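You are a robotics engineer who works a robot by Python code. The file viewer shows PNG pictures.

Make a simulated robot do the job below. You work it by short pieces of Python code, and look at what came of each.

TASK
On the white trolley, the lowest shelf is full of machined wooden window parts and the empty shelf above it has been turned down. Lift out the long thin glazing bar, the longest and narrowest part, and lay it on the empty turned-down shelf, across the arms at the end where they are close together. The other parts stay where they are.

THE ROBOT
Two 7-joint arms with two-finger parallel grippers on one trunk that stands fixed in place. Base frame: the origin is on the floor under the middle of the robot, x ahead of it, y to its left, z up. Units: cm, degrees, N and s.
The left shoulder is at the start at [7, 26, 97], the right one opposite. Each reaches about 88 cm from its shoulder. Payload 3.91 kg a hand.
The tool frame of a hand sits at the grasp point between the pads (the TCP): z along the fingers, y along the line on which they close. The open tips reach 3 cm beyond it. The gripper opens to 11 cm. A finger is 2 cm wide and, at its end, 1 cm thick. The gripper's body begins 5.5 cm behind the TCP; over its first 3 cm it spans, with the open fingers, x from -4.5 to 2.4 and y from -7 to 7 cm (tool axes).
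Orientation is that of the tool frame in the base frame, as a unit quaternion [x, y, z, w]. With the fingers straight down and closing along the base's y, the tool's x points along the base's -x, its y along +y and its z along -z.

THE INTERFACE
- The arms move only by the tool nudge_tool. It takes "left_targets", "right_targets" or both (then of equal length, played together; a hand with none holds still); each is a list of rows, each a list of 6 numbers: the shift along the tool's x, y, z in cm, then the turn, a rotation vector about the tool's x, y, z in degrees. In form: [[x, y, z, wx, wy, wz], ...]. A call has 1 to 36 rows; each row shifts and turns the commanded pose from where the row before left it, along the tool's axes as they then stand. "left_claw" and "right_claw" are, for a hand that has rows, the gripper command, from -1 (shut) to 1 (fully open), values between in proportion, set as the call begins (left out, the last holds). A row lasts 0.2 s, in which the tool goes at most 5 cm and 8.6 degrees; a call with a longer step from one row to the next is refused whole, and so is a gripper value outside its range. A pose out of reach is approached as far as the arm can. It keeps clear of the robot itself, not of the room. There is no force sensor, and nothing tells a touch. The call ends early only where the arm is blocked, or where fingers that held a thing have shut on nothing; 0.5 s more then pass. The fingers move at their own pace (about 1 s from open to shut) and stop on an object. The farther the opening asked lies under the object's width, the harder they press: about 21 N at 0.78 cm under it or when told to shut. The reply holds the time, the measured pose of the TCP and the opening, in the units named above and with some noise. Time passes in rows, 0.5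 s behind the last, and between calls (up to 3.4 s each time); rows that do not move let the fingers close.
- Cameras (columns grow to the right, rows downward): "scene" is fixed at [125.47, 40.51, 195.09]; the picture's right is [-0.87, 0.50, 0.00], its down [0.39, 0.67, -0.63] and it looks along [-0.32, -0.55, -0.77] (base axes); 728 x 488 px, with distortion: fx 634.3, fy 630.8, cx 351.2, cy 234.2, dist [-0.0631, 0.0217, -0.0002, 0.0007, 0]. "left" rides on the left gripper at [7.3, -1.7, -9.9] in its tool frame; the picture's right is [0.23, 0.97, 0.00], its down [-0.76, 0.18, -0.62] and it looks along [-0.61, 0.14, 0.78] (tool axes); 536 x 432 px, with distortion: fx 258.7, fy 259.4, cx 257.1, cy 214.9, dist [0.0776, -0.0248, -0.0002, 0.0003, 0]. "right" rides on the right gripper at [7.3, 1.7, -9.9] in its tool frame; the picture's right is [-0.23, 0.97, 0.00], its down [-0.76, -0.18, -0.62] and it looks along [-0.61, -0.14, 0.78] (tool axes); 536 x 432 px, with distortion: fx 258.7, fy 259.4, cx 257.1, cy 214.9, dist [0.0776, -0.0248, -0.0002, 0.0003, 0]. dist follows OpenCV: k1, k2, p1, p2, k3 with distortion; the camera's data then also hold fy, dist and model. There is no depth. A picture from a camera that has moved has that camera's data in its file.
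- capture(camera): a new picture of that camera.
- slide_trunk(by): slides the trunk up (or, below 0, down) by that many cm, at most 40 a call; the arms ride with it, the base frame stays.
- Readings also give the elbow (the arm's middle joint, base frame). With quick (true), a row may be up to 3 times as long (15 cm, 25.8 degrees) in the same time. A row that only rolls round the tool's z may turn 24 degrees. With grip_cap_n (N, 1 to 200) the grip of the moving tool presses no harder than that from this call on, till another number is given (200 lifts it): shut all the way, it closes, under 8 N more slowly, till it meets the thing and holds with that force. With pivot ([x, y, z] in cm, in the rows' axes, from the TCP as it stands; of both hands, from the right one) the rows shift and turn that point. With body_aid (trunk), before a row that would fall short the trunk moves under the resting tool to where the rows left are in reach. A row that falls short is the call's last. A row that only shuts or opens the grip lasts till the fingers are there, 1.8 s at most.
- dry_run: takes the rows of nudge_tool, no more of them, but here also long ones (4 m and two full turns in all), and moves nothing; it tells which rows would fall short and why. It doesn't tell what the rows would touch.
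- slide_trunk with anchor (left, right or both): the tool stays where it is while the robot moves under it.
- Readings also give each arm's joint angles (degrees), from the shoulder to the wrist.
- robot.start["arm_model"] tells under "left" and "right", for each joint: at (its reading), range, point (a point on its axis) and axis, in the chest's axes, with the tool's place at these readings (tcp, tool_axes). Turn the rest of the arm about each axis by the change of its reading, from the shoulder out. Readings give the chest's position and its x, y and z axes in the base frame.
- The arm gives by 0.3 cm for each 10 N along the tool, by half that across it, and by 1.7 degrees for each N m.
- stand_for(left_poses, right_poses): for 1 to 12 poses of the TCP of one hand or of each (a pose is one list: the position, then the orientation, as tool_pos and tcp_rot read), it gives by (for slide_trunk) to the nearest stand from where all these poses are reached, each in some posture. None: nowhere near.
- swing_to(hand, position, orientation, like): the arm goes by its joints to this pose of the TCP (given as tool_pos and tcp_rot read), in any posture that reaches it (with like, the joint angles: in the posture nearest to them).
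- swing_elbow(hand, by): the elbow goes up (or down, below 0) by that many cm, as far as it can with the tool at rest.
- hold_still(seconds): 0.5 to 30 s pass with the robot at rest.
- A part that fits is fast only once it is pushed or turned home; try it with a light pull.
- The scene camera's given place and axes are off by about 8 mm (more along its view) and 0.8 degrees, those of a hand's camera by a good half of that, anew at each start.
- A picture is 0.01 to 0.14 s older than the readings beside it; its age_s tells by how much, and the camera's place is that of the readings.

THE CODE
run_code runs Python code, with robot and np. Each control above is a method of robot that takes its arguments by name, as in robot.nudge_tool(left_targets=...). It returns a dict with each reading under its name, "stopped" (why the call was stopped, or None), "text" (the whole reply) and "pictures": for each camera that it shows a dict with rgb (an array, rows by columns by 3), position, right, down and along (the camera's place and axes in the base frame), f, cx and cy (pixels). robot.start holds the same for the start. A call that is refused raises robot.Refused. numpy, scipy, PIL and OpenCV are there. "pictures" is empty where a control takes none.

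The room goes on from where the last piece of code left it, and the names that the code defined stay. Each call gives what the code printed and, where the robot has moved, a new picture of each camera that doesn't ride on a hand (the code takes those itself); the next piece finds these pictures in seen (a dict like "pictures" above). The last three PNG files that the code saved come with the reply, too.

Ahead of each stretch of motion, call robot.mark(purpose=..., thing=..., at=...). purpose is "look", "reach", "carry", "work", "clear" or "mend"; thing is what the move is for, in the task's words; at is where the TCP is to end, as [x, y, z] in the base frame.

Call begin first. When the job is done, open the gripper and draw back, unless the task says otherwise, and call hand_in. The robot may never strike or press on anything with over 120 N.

Request:
begin()

```text
The code runs in /workdir/runs/start0.
t: 0.0
left_tool_pos: [45.27, -6.27, 114.73]
left_tcp_rot: [0.0, 1.0, -0.001, -0.001]
left_gripper_width: 10.99
left_joint angles: [160.2, -17.1, -141.3, 62.3, -12.3, 91.8, -150.5]
left_elbow: [21.12, 12.86, 129.59]
right_tool_pos: [37.09, -47.11, 104.02]
right_tcp_rot: [0.001, 1.0, 0.001, 0.0]
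right_gripper_width: 11.0
right_joint angles: [-1.9, 145.9, 10.4, 105.3, -74.7, 54.7, 119.8]
right_elbow: [11.21, -46.93, 128.72]
trunk travel left (down, up): [-48.0, 46.0]
chest position: [-0.02, 0.0, 97.03]
chest axes: [[1.0, -0.0002, -0.0001], [0.0002, 1.0, 0.0002], [0.0001, -0.0002, 1.0]]
at 0 s; pictures: scene
```

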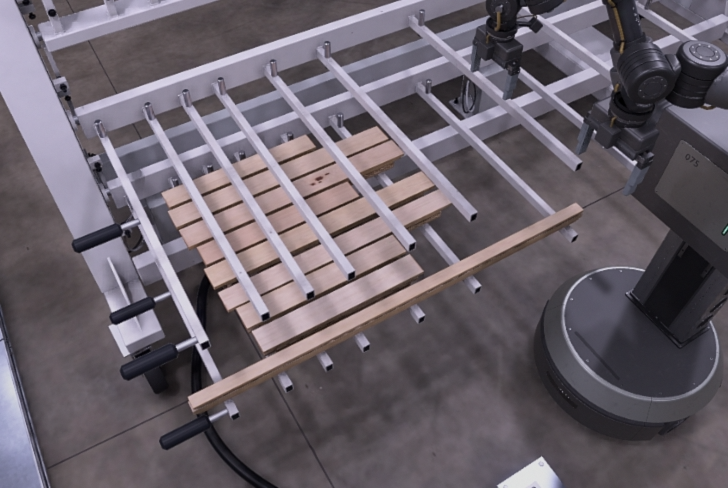

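```python
from PIL import Image
import json
print({k:v for k,v in robot.start.items() if k not in ('pictures',)})
P={}
for c in ['scene','left','right']:
    r=robot.capture(camera=c)
    p=r['pictures'][c]; P[c]=p
    print(c,{k:v for k,v in p.items() if k!='rgb'})
    im=Image.fromarray(p['rgb']); im=im.resize((im.width*2,im.height*2),Image.LANCZOS); im.save(f'{c}0.png')
```

```text
{'stopped': None, 'text': 't: 0.0\nleft_tool_pos: [45.27, -6.27, 114.73]\nleft_tcp_rot: [0.0, 1.0, -0.001, -0.001]\nleft_gripper_width: 10.99\nleft_joint angles: [160.2, -17.1, -141.3, 62.3, -12.3, 91.8, -150.5]\nleft_elbow: [21.12, 12.86, 129.59]\nright_tool_pos: [37.09, -47.11, 104.02]\nright_tcp_rot: [0.001, 1.0, 0.001, 0.0]\nright_gripper_width: 11.0\nright_joint angles: [-1.9, 145.9, 10.4, 105.3, -74.7, 54.7, 119.8]\nright_elbow: [11.21, -46.93, 128.72]\ntrunk travel left (down, up): [-48.0, 46.0]\nchest position: [-0.02, 0.0, 97.03]\nchest axes: [[1.0, -0.0002, -0.0001], [0.0002, 1.0, 0.0002], [0.0001, -0.0002, 1.0]]', 't': 0.0, 'left_tool_pos': [45.27, -6.27, 114.73], 'left_tcp_rot': [0.0, 1.0, -0.001, -0.001], 'left_gripper_width': 10.99, 'left_joint angles': [160.2, -17.1, -141.3, 62.3, -12.3, 91.8, -150.5], 'left_elbow': [21.12, 12.86, 129.59], 'right_tool_pos': [37.09, -47.11, 104.02], 'right_tcp_rot': [0.001, 1.0, 0.001, 0.0], 'right_gripper_width': 11.0, 'right_joint angles': [-1.9, 145.9, 10.4, 105.3, -74.7, 54.7, 119.8], 'right_elbow': [11.21, -46.93, 128.72], 'trunk travel left (down, up)': [-48.0, 46.0], 'chest position': [-0.02, 0.0, 97.03], 'chest axes': [[1.0, -0.0002, -0.0001], [0.0002, 1.0, 0.0002], [0.0001, -0.0002, 1.0]], 'arm_model': {'left': {'at': [160.23, -17.11, -141.27, 62.32, -12.29, 91.81, -150.46], 'range': [[-66.0, 170.0], [-23.0, 147.0], [-147.0, 147.0],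 [2.0, 144.0], [-84.0, 84.0], [-115.0, 115.0], [-172.0, 172.0]], 'point': [[6.99, 18.8, 0.0], [6.99, 26.04, 0.0], [10.66, 22.7, 10.21], [21.3, 13.06, 32.69], [38.51, -2.35, 36.51], [45.26, -6.16, 36.75], [45.25, -6.17, 31.25]], 'axis': [[0.0, -1.0, 0.0002], [-0.9411, 0.0001, 0.3381], [-0.3231, 0.294, -0.8995], [0.6664, 0.7456, 0.0043], [0.026, -0.0174, -0.9995], [0.4924, 0.8704, -0.0024], [0.0015, 0.0019, 1.0]], 'slides': [False, False, False, False, False, False, False], 'tcp': [45.23, -6.2, 17.75], 'tool_axes': [[-1.0, -0.0007, 0.0015], [-0.0007, 1.0, -0.0019], [-0.0015, -0.0019, -1.0]]}, 'right': {'at': [-1.88, 145.86, 10.44, 105.34, -74.71, 54.73, 119.82], 'range': [[-66.0, 170.0], [-23.0, 147.0], [-147.0, 147.0], [2.0, 144.0], [-84.0, 84.0], [-115.0, 115.0], [-172.0, 172.0]], 'point': [[6.99, -18.76, 0.01], [6.99, -25.99, 0.01], [7.3, -32.36, 9.41], [11.07, -46.76, 31.54], [33.87, -41.51, 30.54], [37.02, -47.0, 26.06], [37.02, -47.0, 20.56]], 'axis': [[0.0, -1.0, 0.0002], [-0.9995, 0.0, 0.0327], [0.0271, -0.5611, 0.8273], [-0.163, 0.8141, 0.5574], [0.287, -0.5014, 0.8162], [0.8676, 0.4973, 0.0005], [0.0002, 0.0006, -1.0]], 'slides': [False, False, False, False, False, False, False], 'tcp': [37.02, -46.99, 7.06], 'tool_axes': [[-1.0, -0.0001, -0.0002], [-0.0001, 1.0, 0.0006], [0.0002, 0.0006, -1.0]]}}}
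scene {'position': array([125.47,  40.51, 195.09]), 'right': array([-0.8662,  0.4996,  0.    ]), 'down': array([ 0.3866,  0.6703, -0.6335]), 'along': array([-0.3165, -0.5487, -0.7738]), 'f': 634.3, 'cx': 351.2, 'cy': 234.2, 'fy': 630.8, 'dist': array([-0.0631,  0.0217, -0.0002,  0.0007,  0.    ]), 'model': 'radial', 'age_s': 0.106}
left {'position': array([ 38.01,  -7.94, 124.55]), 'right': array([-0.2265,  0.974 , -0.0011]), 'down': array([0.7628, 0.178 , 0.6216]), 'along': array([ 0.6056,  0.1399, -0.7833]), 'f': 258.7, 'cx': 257.1, 'cy': 214.9, 'fy': 259.4, 'dist': array([ 0.0776, -0.0248, -0.0002,  0.0003,  0.    ]), 'model': 'radial', 'age_s': 0.045}
right {'position': array([ 29.92, -45.28, 113.85]), 'right': array([2.272e-01, 9.738e-01, 5.000e-04]), 'down': array([ 0.7618, -0.1781,  0.6229]), 'along': array([ 0.6068, -0.1411, -0.7823]), 'f': 258.7, 'cx': 257.1, 'cy': 214.9, 'fy': 259.4, 'dist': array([ 0.0776, -0.0248, -0.0002,  0.0003,  0.    ]), 'model': 'radial', 'age_s': 0.042}
at 0 s; pictures: scene0.png, left0.png, right0.png
```

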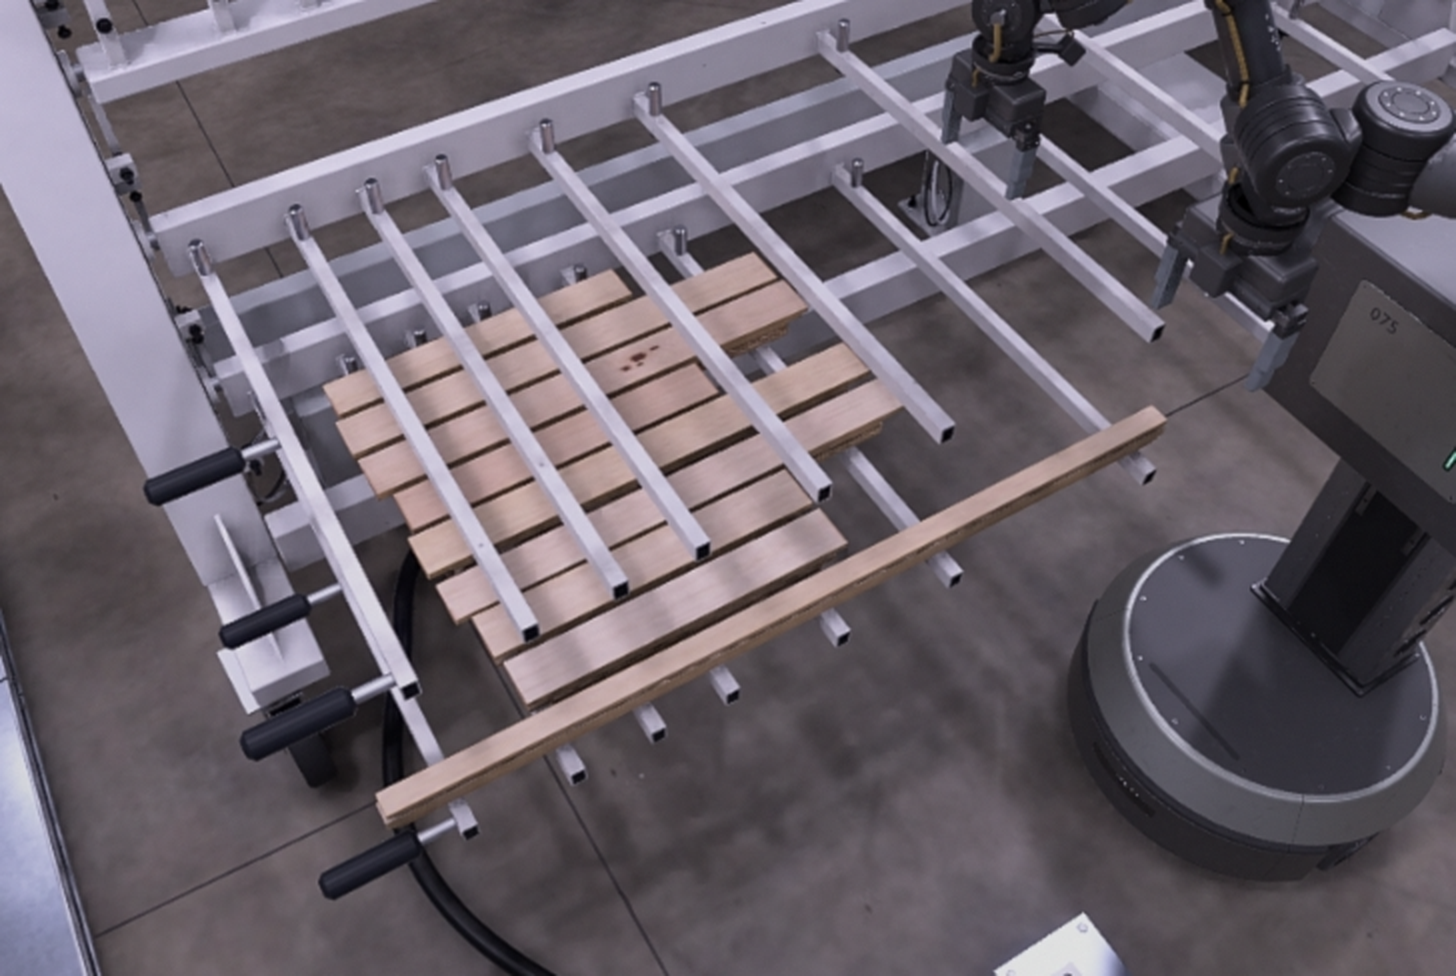

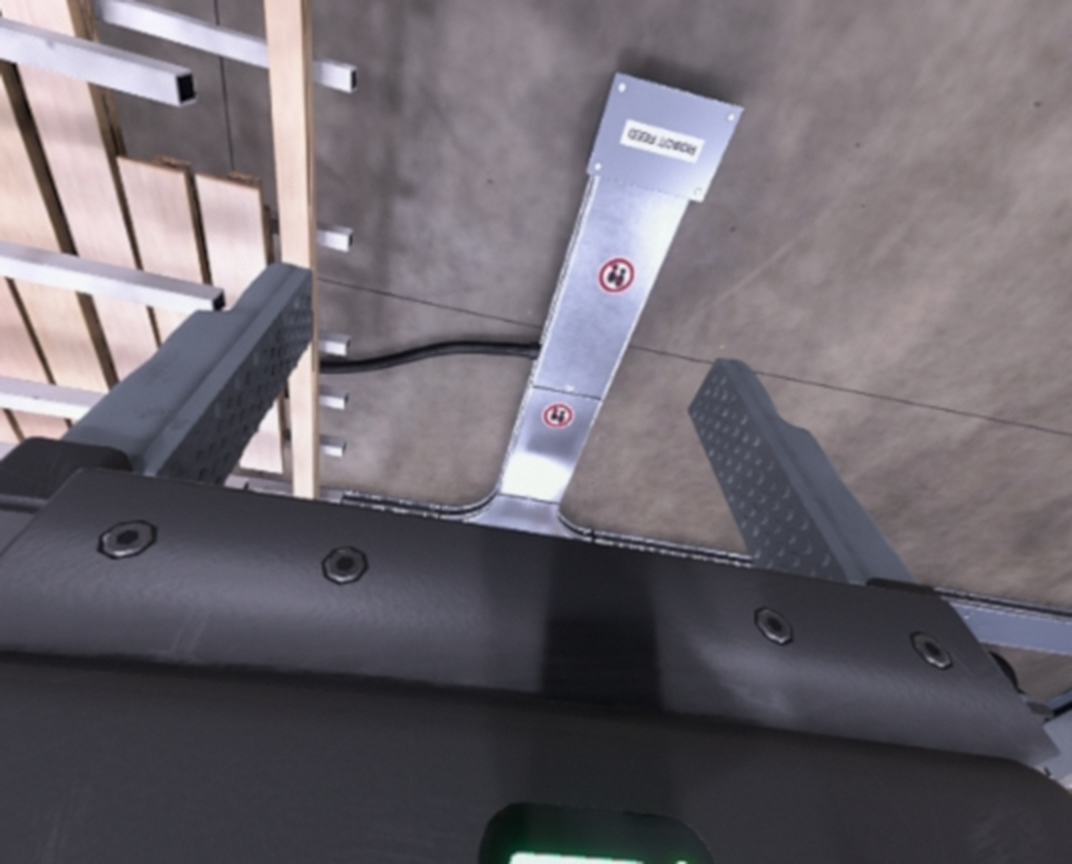

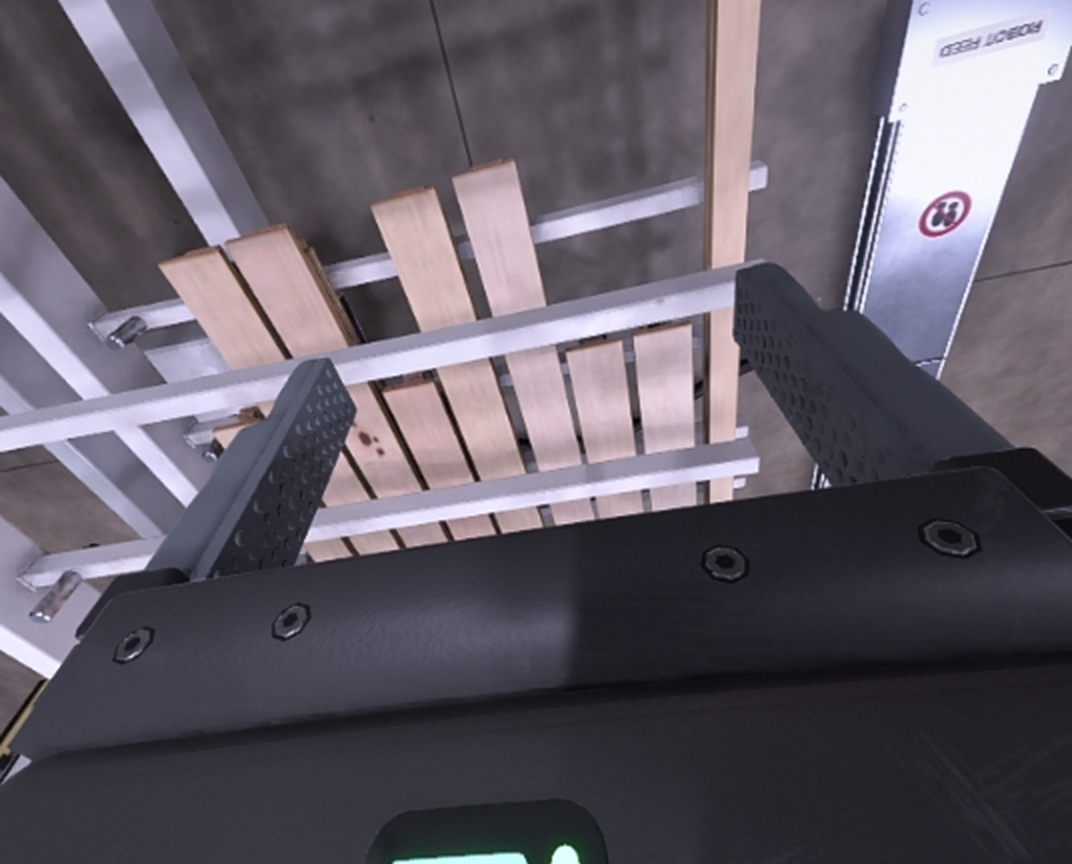

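```python
import cv2
from scipy.spatial.transform import Rotation as Rot
def Kof(p): return np.array([[p['f'],0,p['cx']],[0,p['fy'],p['cy']],[0,0,1]])
def Rof(p): return np.array([p['right'],p['down'],p['along']])
def ray(p,uv):
    x=cv2.undistortPoints(np.array([[uv]],float),Kof(p),np.array(p['dist'])).ravel()
    d=Rof(p).T@np.array([x[0],x[1],1]); return np.array(p['position']),d/np.linalg.norm(d)
def proj(p,X):
    X=np.atleast_2d(np.array(X,float)); Xc=(X-p['position'])@Rof(p).T
    return cv2.projectPoints(Xc,np.zeros(3),np.zeros(3),Kof(p),np.array(p['dist']))[0].reshape(-1,2)
def tri(obs):
    A=np.zeros((3,3));b=np.zeros(3);rs=[]
    for p,uv in obs:
        o,d=ray(p,uv);M=np.eye(3)-np.outer(d,d);A+=M;b+=M@o;rs.append((o,M))
    X=np.linalg.solve(A,b);return X,[round(float(np.linalg.norm(M@(X-o))),2) for o,M in rs]
def onz(p,uv,z):
    o,d=ray(p,uv);return o+d*(z-o[2])/d[2]
def h(u,v): return ((u+.5)/2-.5,(v+.5)/2-.5)
def crop(p,x0,y0,x1,y1,s,name):
    im=Image.fromarray(p['rgb'][y0:y1,x0:x1]).resize(((x1-x0)*s,(y1-y0)*s),Image.BICUBIC); im.save(name)
np.set_printoptions(precision=2,suppress=True)
S,L,R_=P['scene'],P['left'],P['right']
U=[(410,690),(531,632),(621,589),(702,549),(824,492),(947,433),(1157,331)]
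Lo=[(470,830),(577,775),(657,734),(732,694),(842,637),(955,578),(1148,476)]
for nm,arr,pts in [('U',U,[(186,88),(218,300)]),('L',Lo,[(352,78),(349,238),(347,345),(345,400),(343,447)])]:
    for q in pts:
        best=sorted([(tri([(S,h(*a)),(L,h(*q))])[1][0],i) for i,a in enumerate(arr)])[:2]
        print(nm,q,[(i+1,tri([(S,h(*arr[i])),(L,h(*q))])) for _,i in best])
crop(S,160,280,400,460,6,'a.png');crop(S,380,140,620,340,6,'b.png')
```

```text
U (186, 88) [(7, (array([ 41.67, -15.37, 107.47]), [0.71, 0.71])), (6, (array([ 48.72, -31.63,  77.57]), [1.01, 1.01]))]
U (218, 300) [(6, (array([ 57.53, -24.11,  91.21]), [0.16, 0.16])), (7, (array([ 45.32, -13.18, 111.43]), [0.96, 0.96]))]
L (352, 78) [(6, (array([ 48.41, -24.66,  55.17]), [0.82, 0.82])), (7, (array([ 42.08, -12.54,  90.4 ]), [3.26, 3.26]))]
L (349, 238) [(5, (array([ 66.2 , -24.99,  54.07]), [0.88, 0.88])), (6, (array([ 58.15, -18.67,  72.46]), [1.24, 1.24]))]
L (347, 345) [(5, (array([ 72.57, -19.84,  68.84]), [0.82, 0.82])), (4, (array([ 82.78, -25.  ,  53.79]), [0.91, 0.91]))]
L (345, 400) [(4, (array([ 85.68, -21.85,  62.97]), [0.18, 0.18])), (3, (array([ 93.58, -25.03,  53.44]), [0.83, 0.83]))]
L (343, 447) [(3, (array([ 95.64, -22.1 ,  62.03]), [0.19, 0.19])), (2, (array([104.55, -25.19,  53.  ]), [0.84, 0.84]))]
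at 0 s; pictures: a.png, b.png
```

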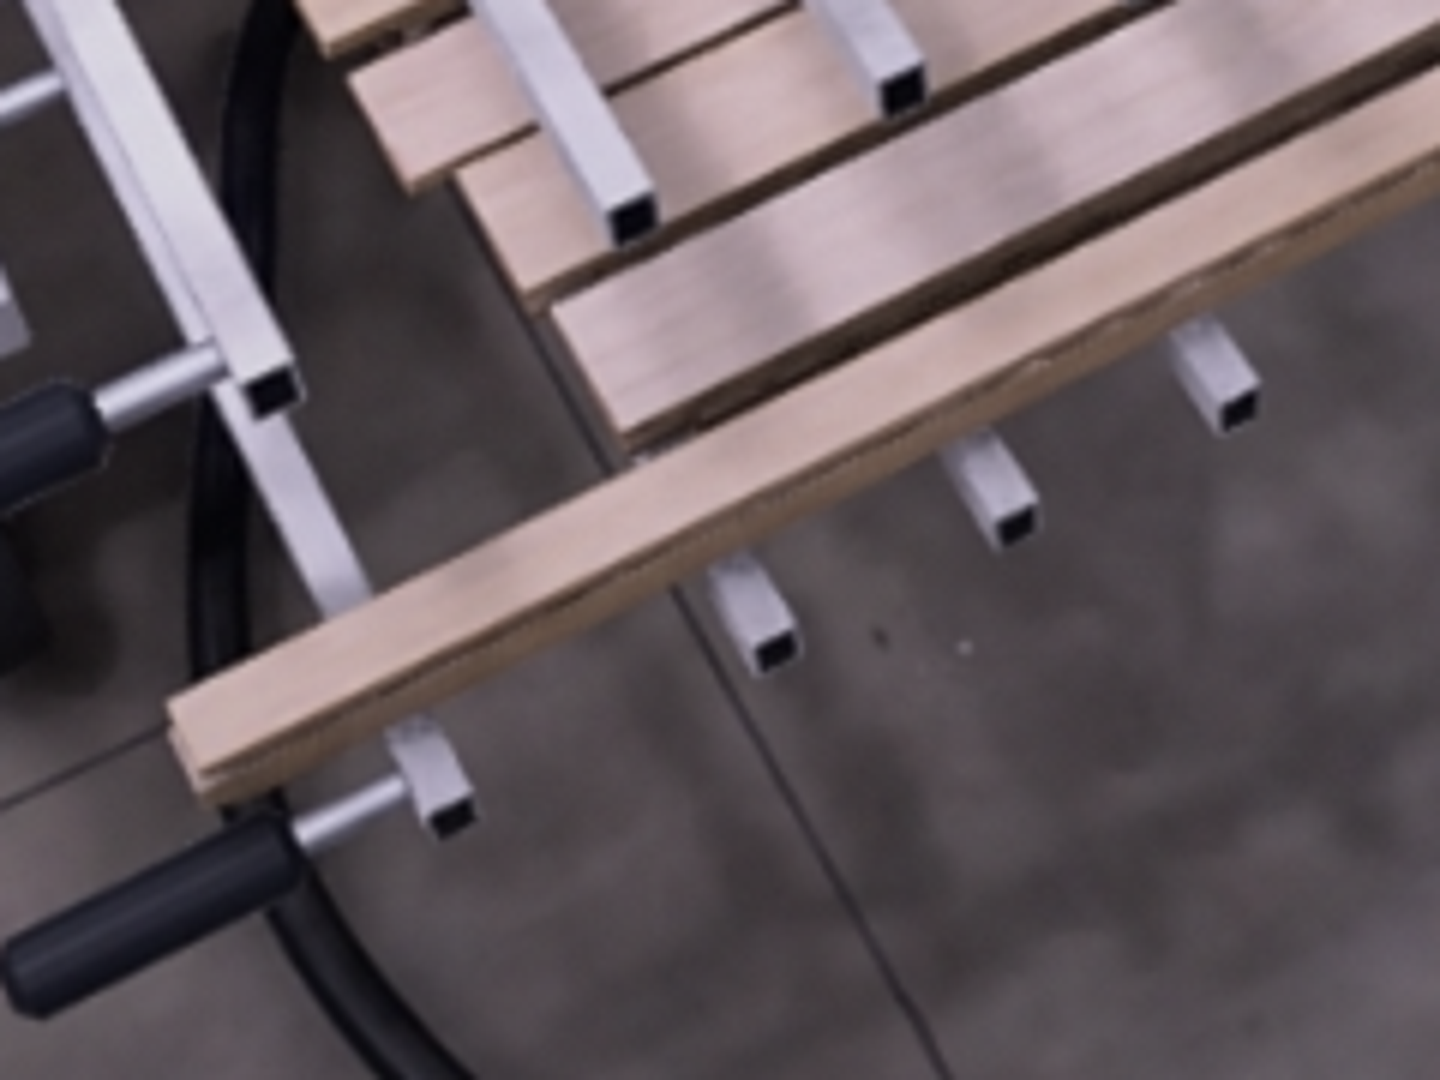

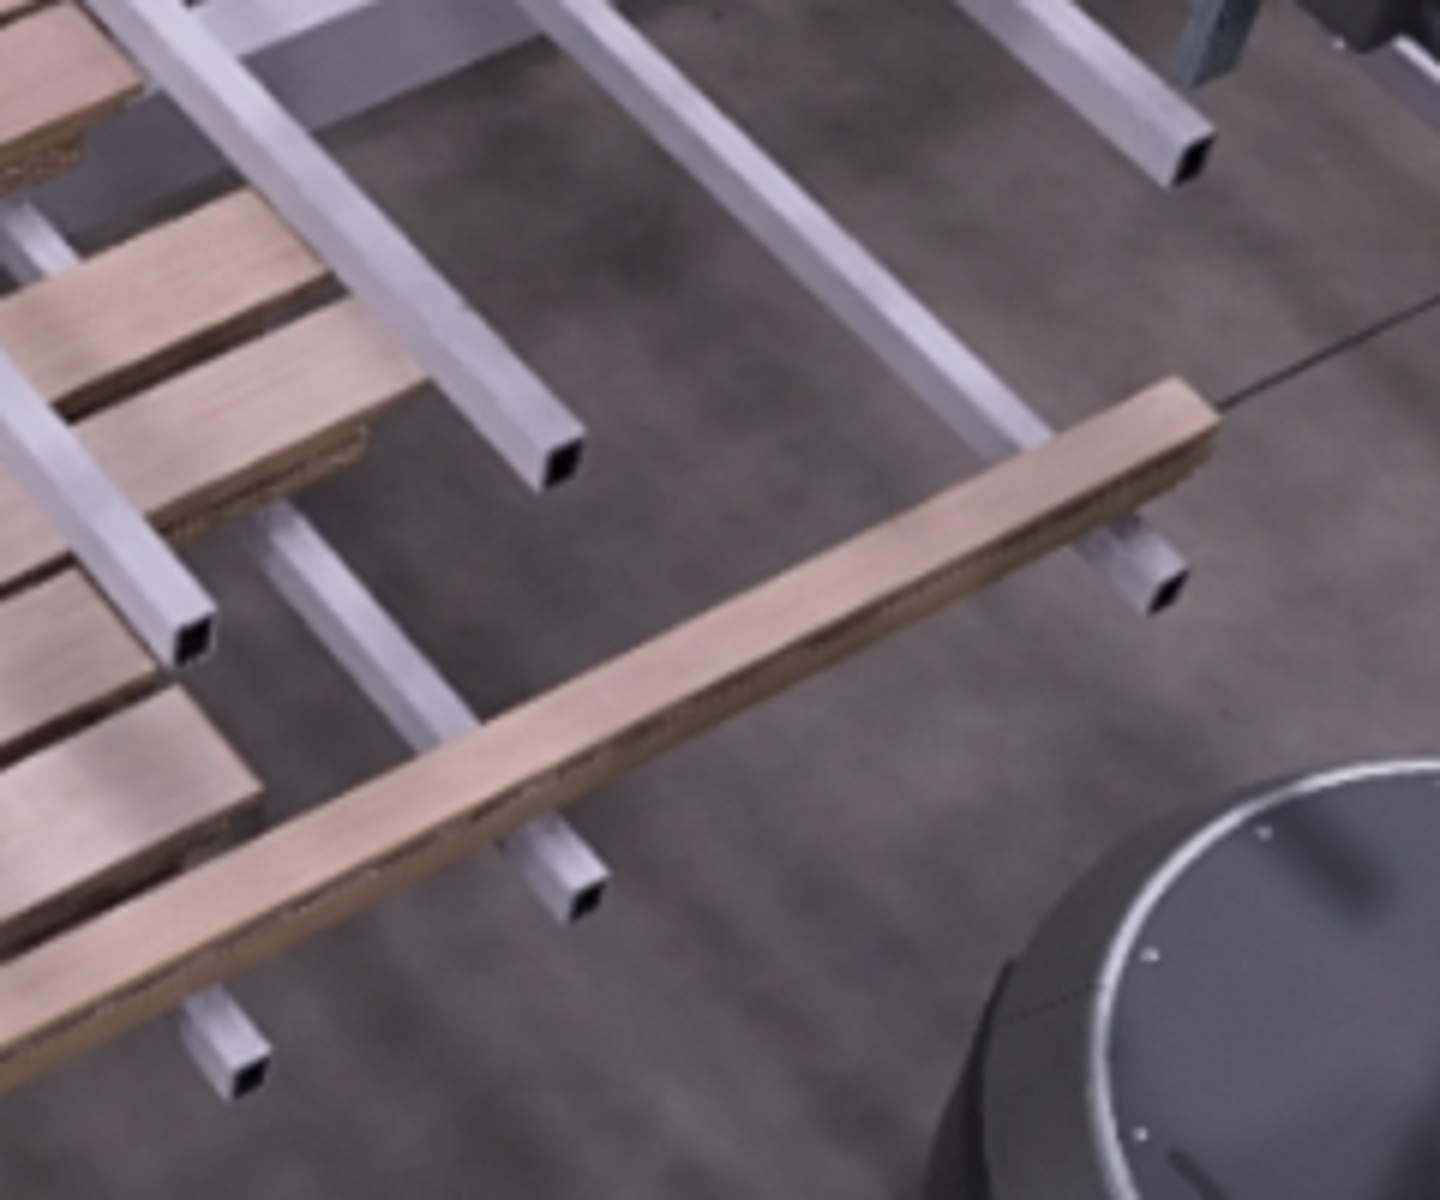

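```python
crop(L,0,0,200,260,5,'a.png');crop(R_,200,0,400,270,5,'b.png');crop(R_,0,60,240,320,5,'c.png')
```

```text
at 0 s; pictures: a.png, b.png, c.png
```

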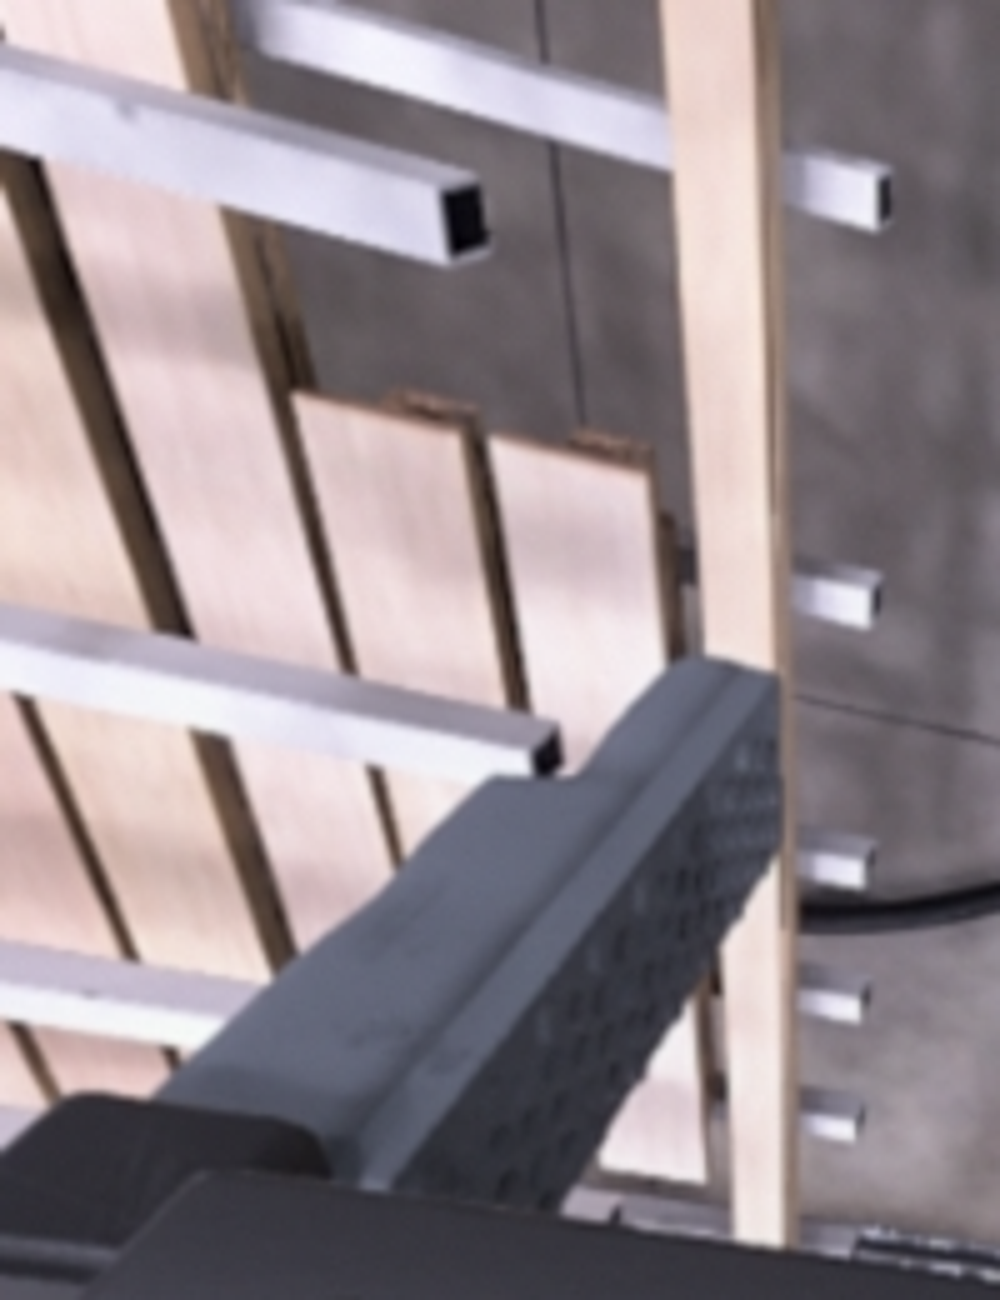

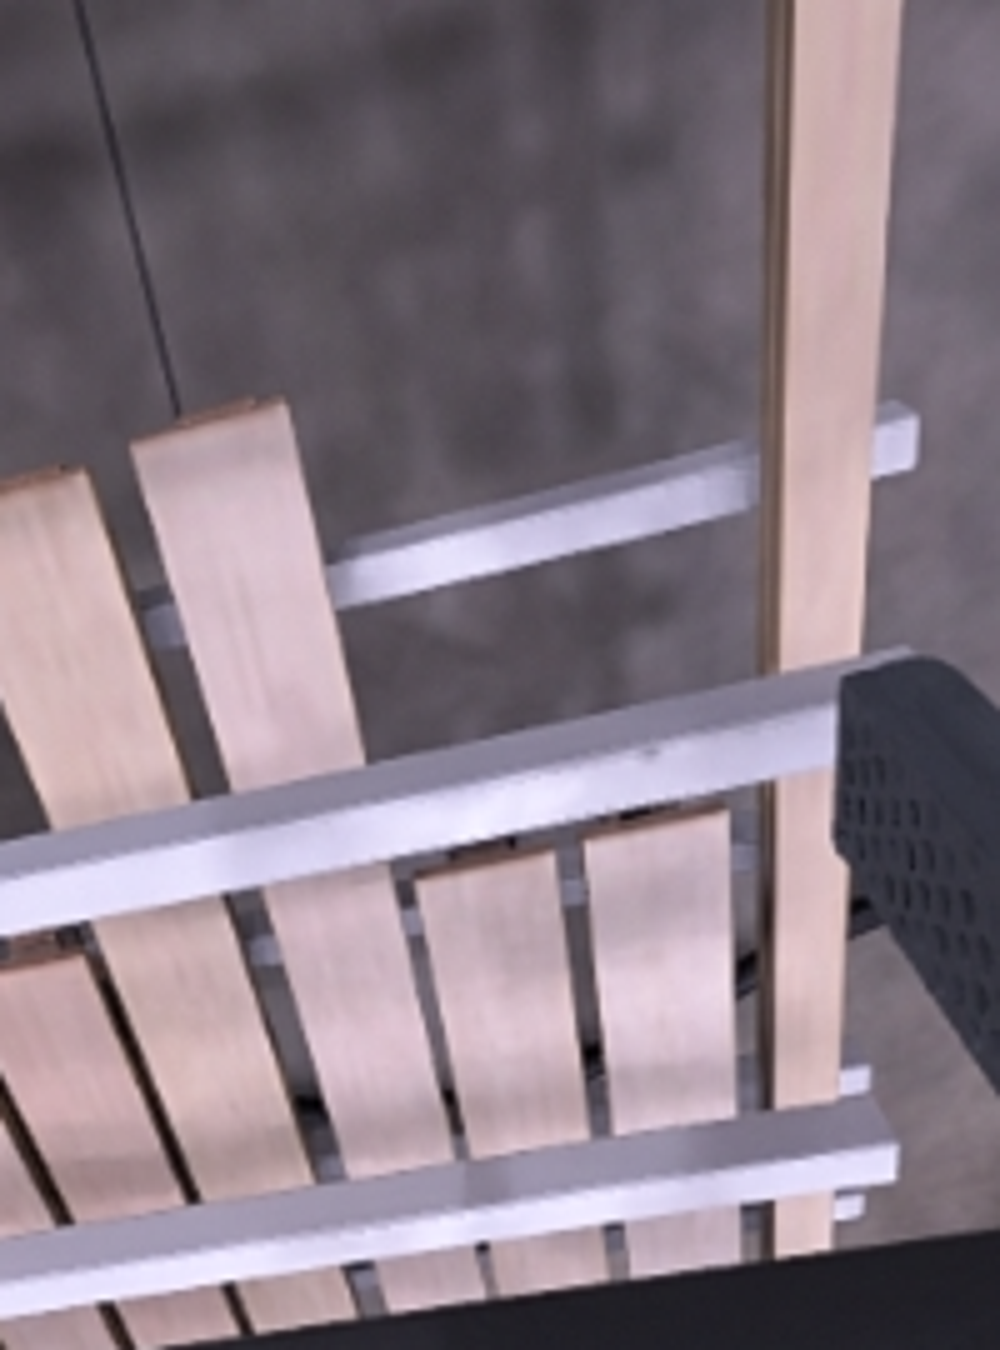

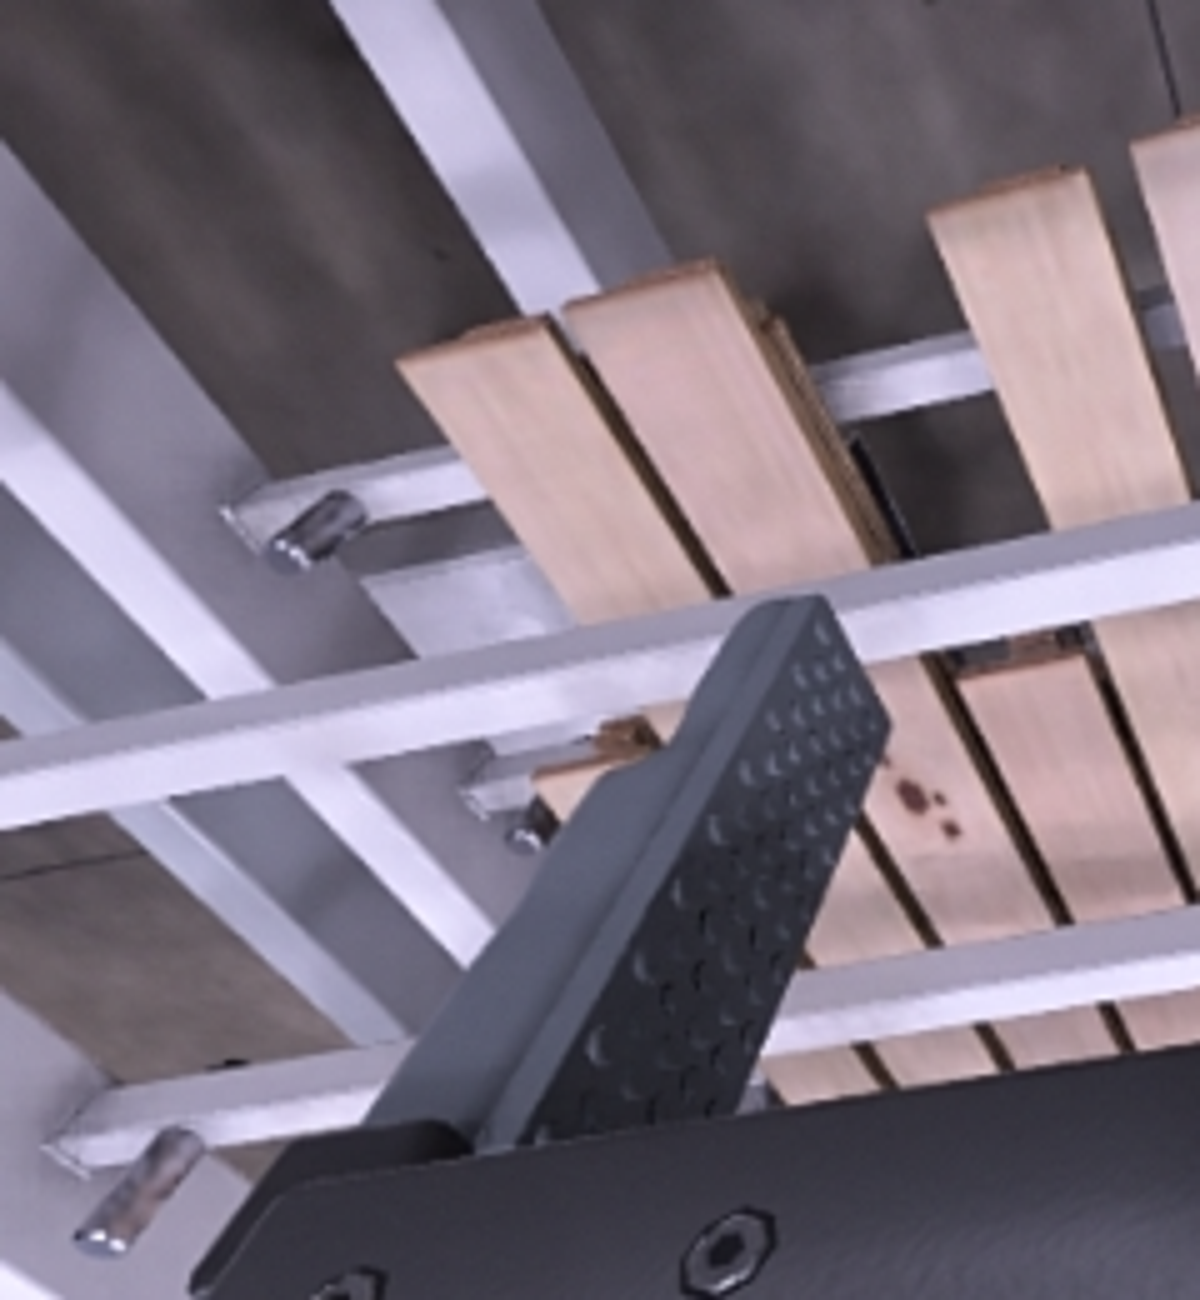

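```python
crop(S,250,30,490,230,6,'a.png');crop(S,340,200,500,360,8,'b.png');crop(S,460,0,728,220,5,'c.png')
```

```text
at 0 s; pictures: a.png, b.png, c.png
```

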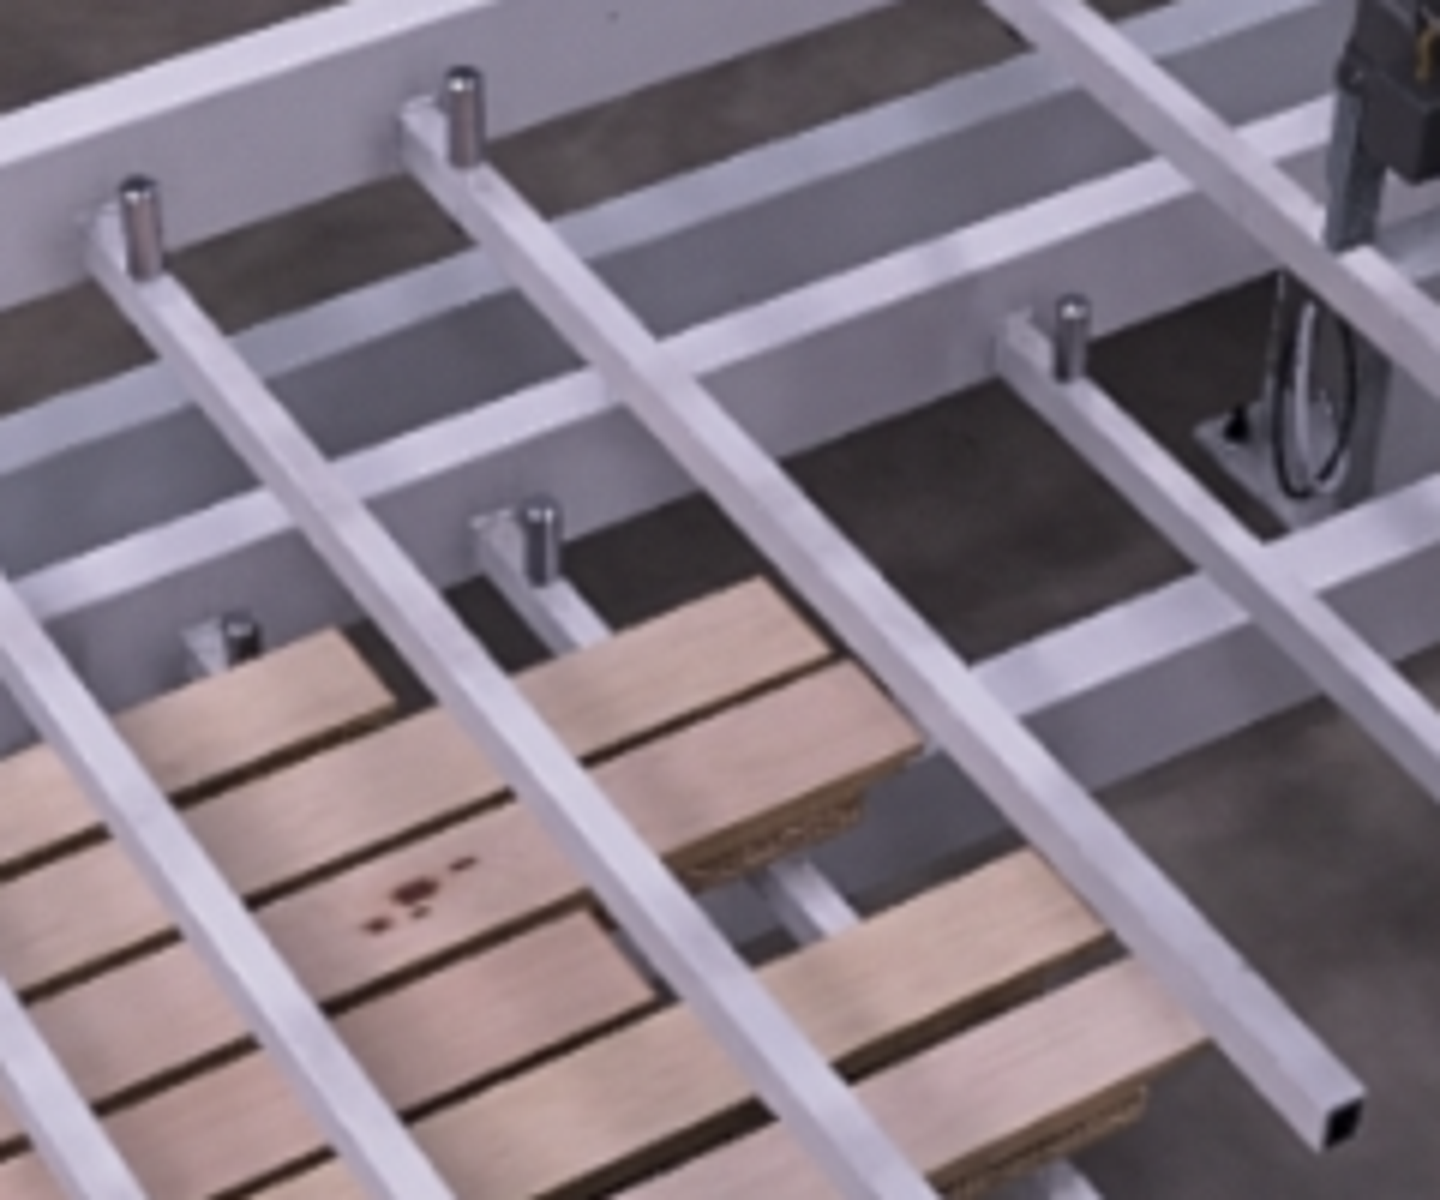

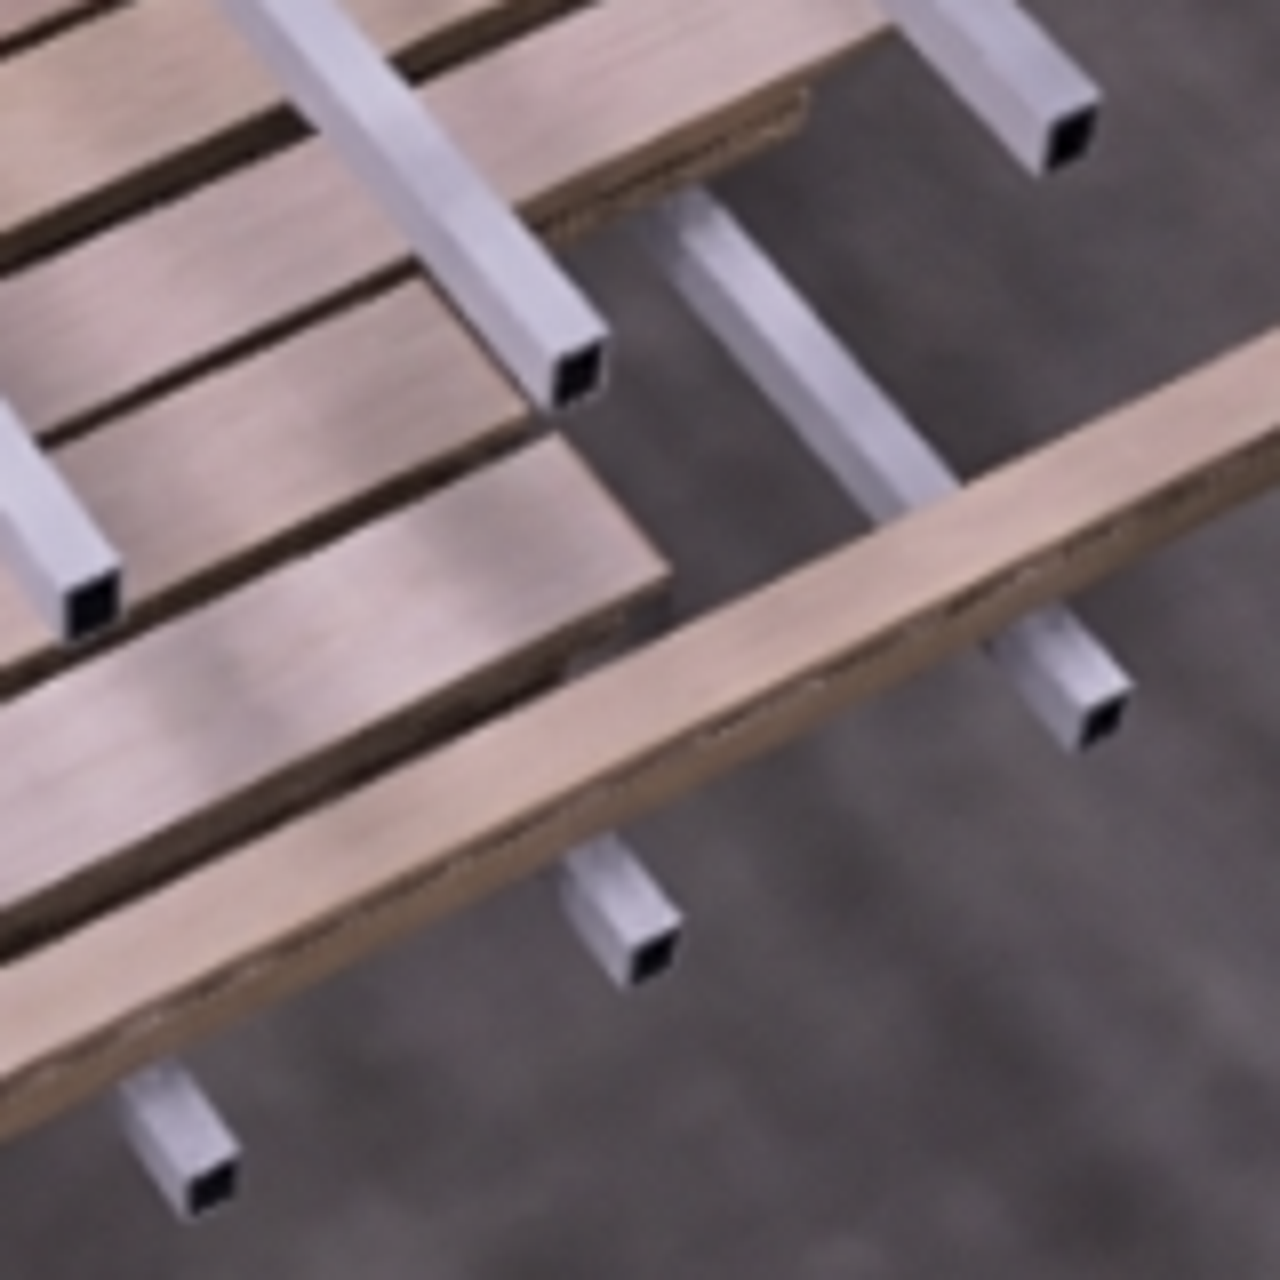

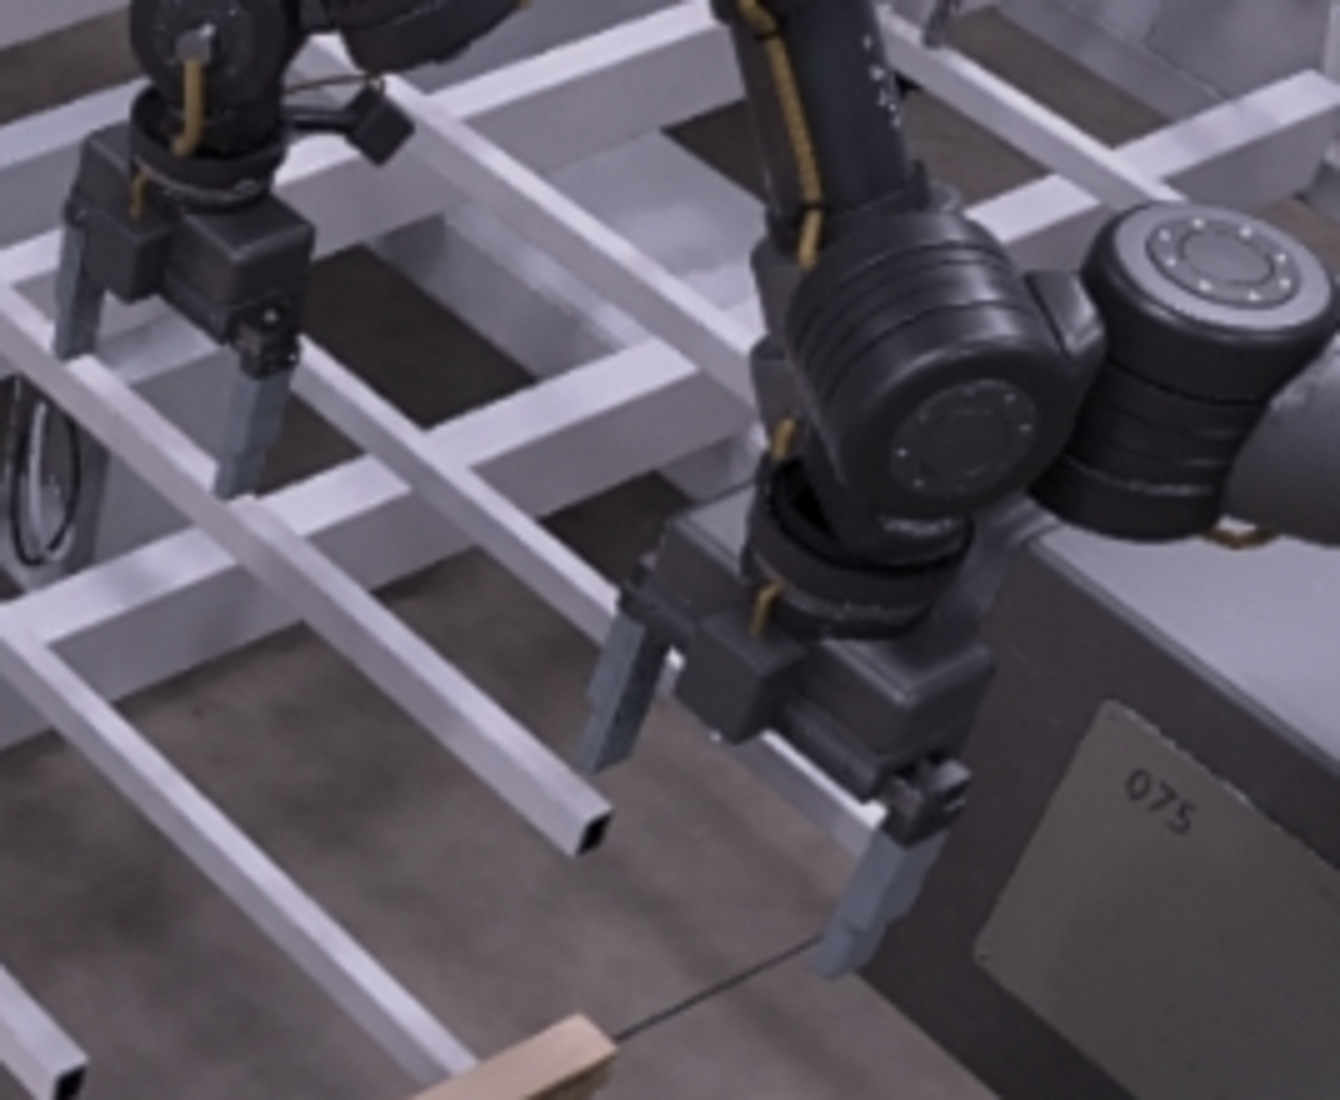

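```python
from scipy.optimize import least_squares
def C(x0,y0,s): return lambda u,v:(x0+(u+.5)/s-.5,y0+(v+.5)/s-.5)
sa,sb,sc,s1,s2=C(250,30,6),C(340,200,8),C(460,0,5),C(160,280,6),C(380,140,6)
la,rb,rc=C(0,0,5),C(200,0,5),C(0,60,5)
views={'S':('scene',S),'L':('left',L),'R':('right',R_)}
obs={
'pinU5':{'S':sa(139,188),'R':rc(102,1240)},
'pinL6':{'S':sa(541,510),'R':rc(286,556)},
'pinL5':{'S':sa(238,628),'R':rc(522,840)},
'b1f':{'S':sa(335,627),'R':rc(534,778)},
'b2f':{'S':sa(761,574),'R':rc(397,362)},
'b2n':{'S':sa(832,652),'R':rc(546,328)},
'b3f':{'S':sa(846,658),'R':rc(566,312)},
'b3n':{'S':sa(921,742),'R':rc(718,272)},
'knot':{'S':sa(415,889),'R':rc(913,797)},
'b4f':{'S':sa(586,906),'R':rc(958,682)},
'b4n':{'S':sa(657,995),'R':rc(1085,657)},
'b5f':{'S':sa(1028,845),'R':rc(928,217)},
'b5n':{'S':sa(1108,932),'R':rc(1087,177)},
'b7f':{'S':sb(421,276),'R':rb(417,884),'L':la(291,393)},
'b7n':{'S':sb(531,411),'R':rb(556,853),'L':la(463,433)},
'b8f':{'S':sb(558,432),'R':rb(584,843),'L':la(487,438)},
'b8n':{'S':sb(671,570),'R':rb(729,813),'L':la(648,475)},
'b8n2':{'S':s1(622,436),'L':la(706,1182)},
'U6':{'S':sb(1070,137),'L':la(465,220)},
'U5':{'S':sb(578,372),'L':la(546,755)},
'L6':{'S':sb(1103,718),'L':la(885,198)},
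'L5':{'S':sb(653,956),'L':la(874,597)},
'L4':{'S':sb(211,1186),'L':la(870,862)},
'L3':{'S':s1(1016,524),'L':la(866,998)},
'L2':{'S':s1(775,650),'L':la(860,1118)},
}
known=[('S',sc(600,765),[45.27,-12.27,111.73]),('S',sc(835,970),[45.27,-0.27,111.73]),('S',sc(75,352),[37.09,-53.11,101.02]),('S',sc(235,490),[37.09,-41.11,101.02])]
def corr(p,d):
    Rm=Rof(p);u,_,vt=np.linalg.svd(Rm);Rm=u@vt
    q=dict(p);q['position']=np.array(p['position'])+Rm.T@d[:3]
    R2=Rot.from_rotvec(np.radians(d[3:])).as_matrix()@Rm
    q['right'],q['down'],q['along']=R2;return q
cams=['scene','left','right']
def BA(obs,known,extra=None):
    names=list(obs)
    x0=np.r_[np.zeros(18),np.concatenate([tri([(views[v][1],uv) for v,uv in obs[n].items()])[0] for n in names])]
    def f(x):
        D={c:x[6*i:6*i+6] for i,c in enumerate(cams)}
        V={v:corr(p,D[c]) for v,(c,p) in views.items()}
        X={n:x[18+3*i:21+3*i] for i,n in enumerate(names)}
        r=[]
        for n in names:
            for v,uv in obs[n].items(): r+=list((proj(V[v],X[n])[0]-uv)/0.5)
        for v,uv,Xk in known: r+=list((proj(V[v],Xk)[0]-uv)/1.5)
        r+=list(D['scene']/[.5,.5,.8,.5,.5,.5])+list(D['left']/.3)+list(D['right']/.3)
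        r+=[(X['L6'][2]-X['L2'][2])/.2,(X['b8n'][2]-X['b8n2'][2])/.2]
        if extra: r+=extra(V,X)
        f.o=(D,V,X);return np.array(r)
    s=least_squares(f,x0,loss='soft_l1');r=f(s.x);print('rms',np.sqrt((r**2).mean()),np.abs(r).max());return f.o
D,V,X=BA(obs,known)
print(D)
for n in X:print(n,X[n])
for v,uv,Xk in known: print(proj(V[v],Xk)[0]-uv)
```

```text
rms 0.4254013790965755 2.275147813043141
{'scene': array([ 0.01,  0.09,  0.62,  0.77, -0.06, -0.28]), 'left': array([ 0.01,  0.13, -0.05,  0.68, -0.16,  0.06]), 'right': array([-0.47,  0.12, -0.03,  0.1 ,  0.14,  0.08])}
pinU5 [  67.46 -105.12   82.1 ]
pinL6 [ 49.35 -98.19  58.98]
pinL5 [ 67.53 -98.31  58.75]
b1f [ 63.48 -94.82  59.34]
b2f [ 42.26 -87.04  59.53]
b2n [ 42.23 -80.22  59.51]
b3f [ 41.86 -79.17  59.48]
b3n [ 41.73 -72.44  59.2 ]
knot [ 68.97 -75.89  59.62]
b4f [ 62.38 -70.59  59.73]
b4n [ 62.38 -63.86  59.71]
b5f [ 41.47 -63.16  59.72]
b5n [ 41.44 -56.54  59.65]
b7f [ 61.9  -47.06  59.9 ]
b7n [ 61.84 -40.39  59.71]
b8f [ 61.6  -39.16  59.94]
b8n [ 61.56 -32.6   59.79]
b8n2 [107.63 -32.21  59.7 ]
U6 [ 49.5  -31.07  76.1 ]
U5 [ 67.46 -31.16  75.93]
L6 [ 49.38 -23.82  53.19]
L5 [ 67.4  -23.97  52.96]
L4 [ 84.02 -23.89  53.02]
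L3 [ 94.61 -23.86  53.15]
L2 [105.63 -23.88  53.14]
[ 0.21 -0.35]
[-0.18 -0.59]
[-0.49 -0.19]
[-0.64 -0.01]
at 0 s; pictures: none, as the robot has not moved
```

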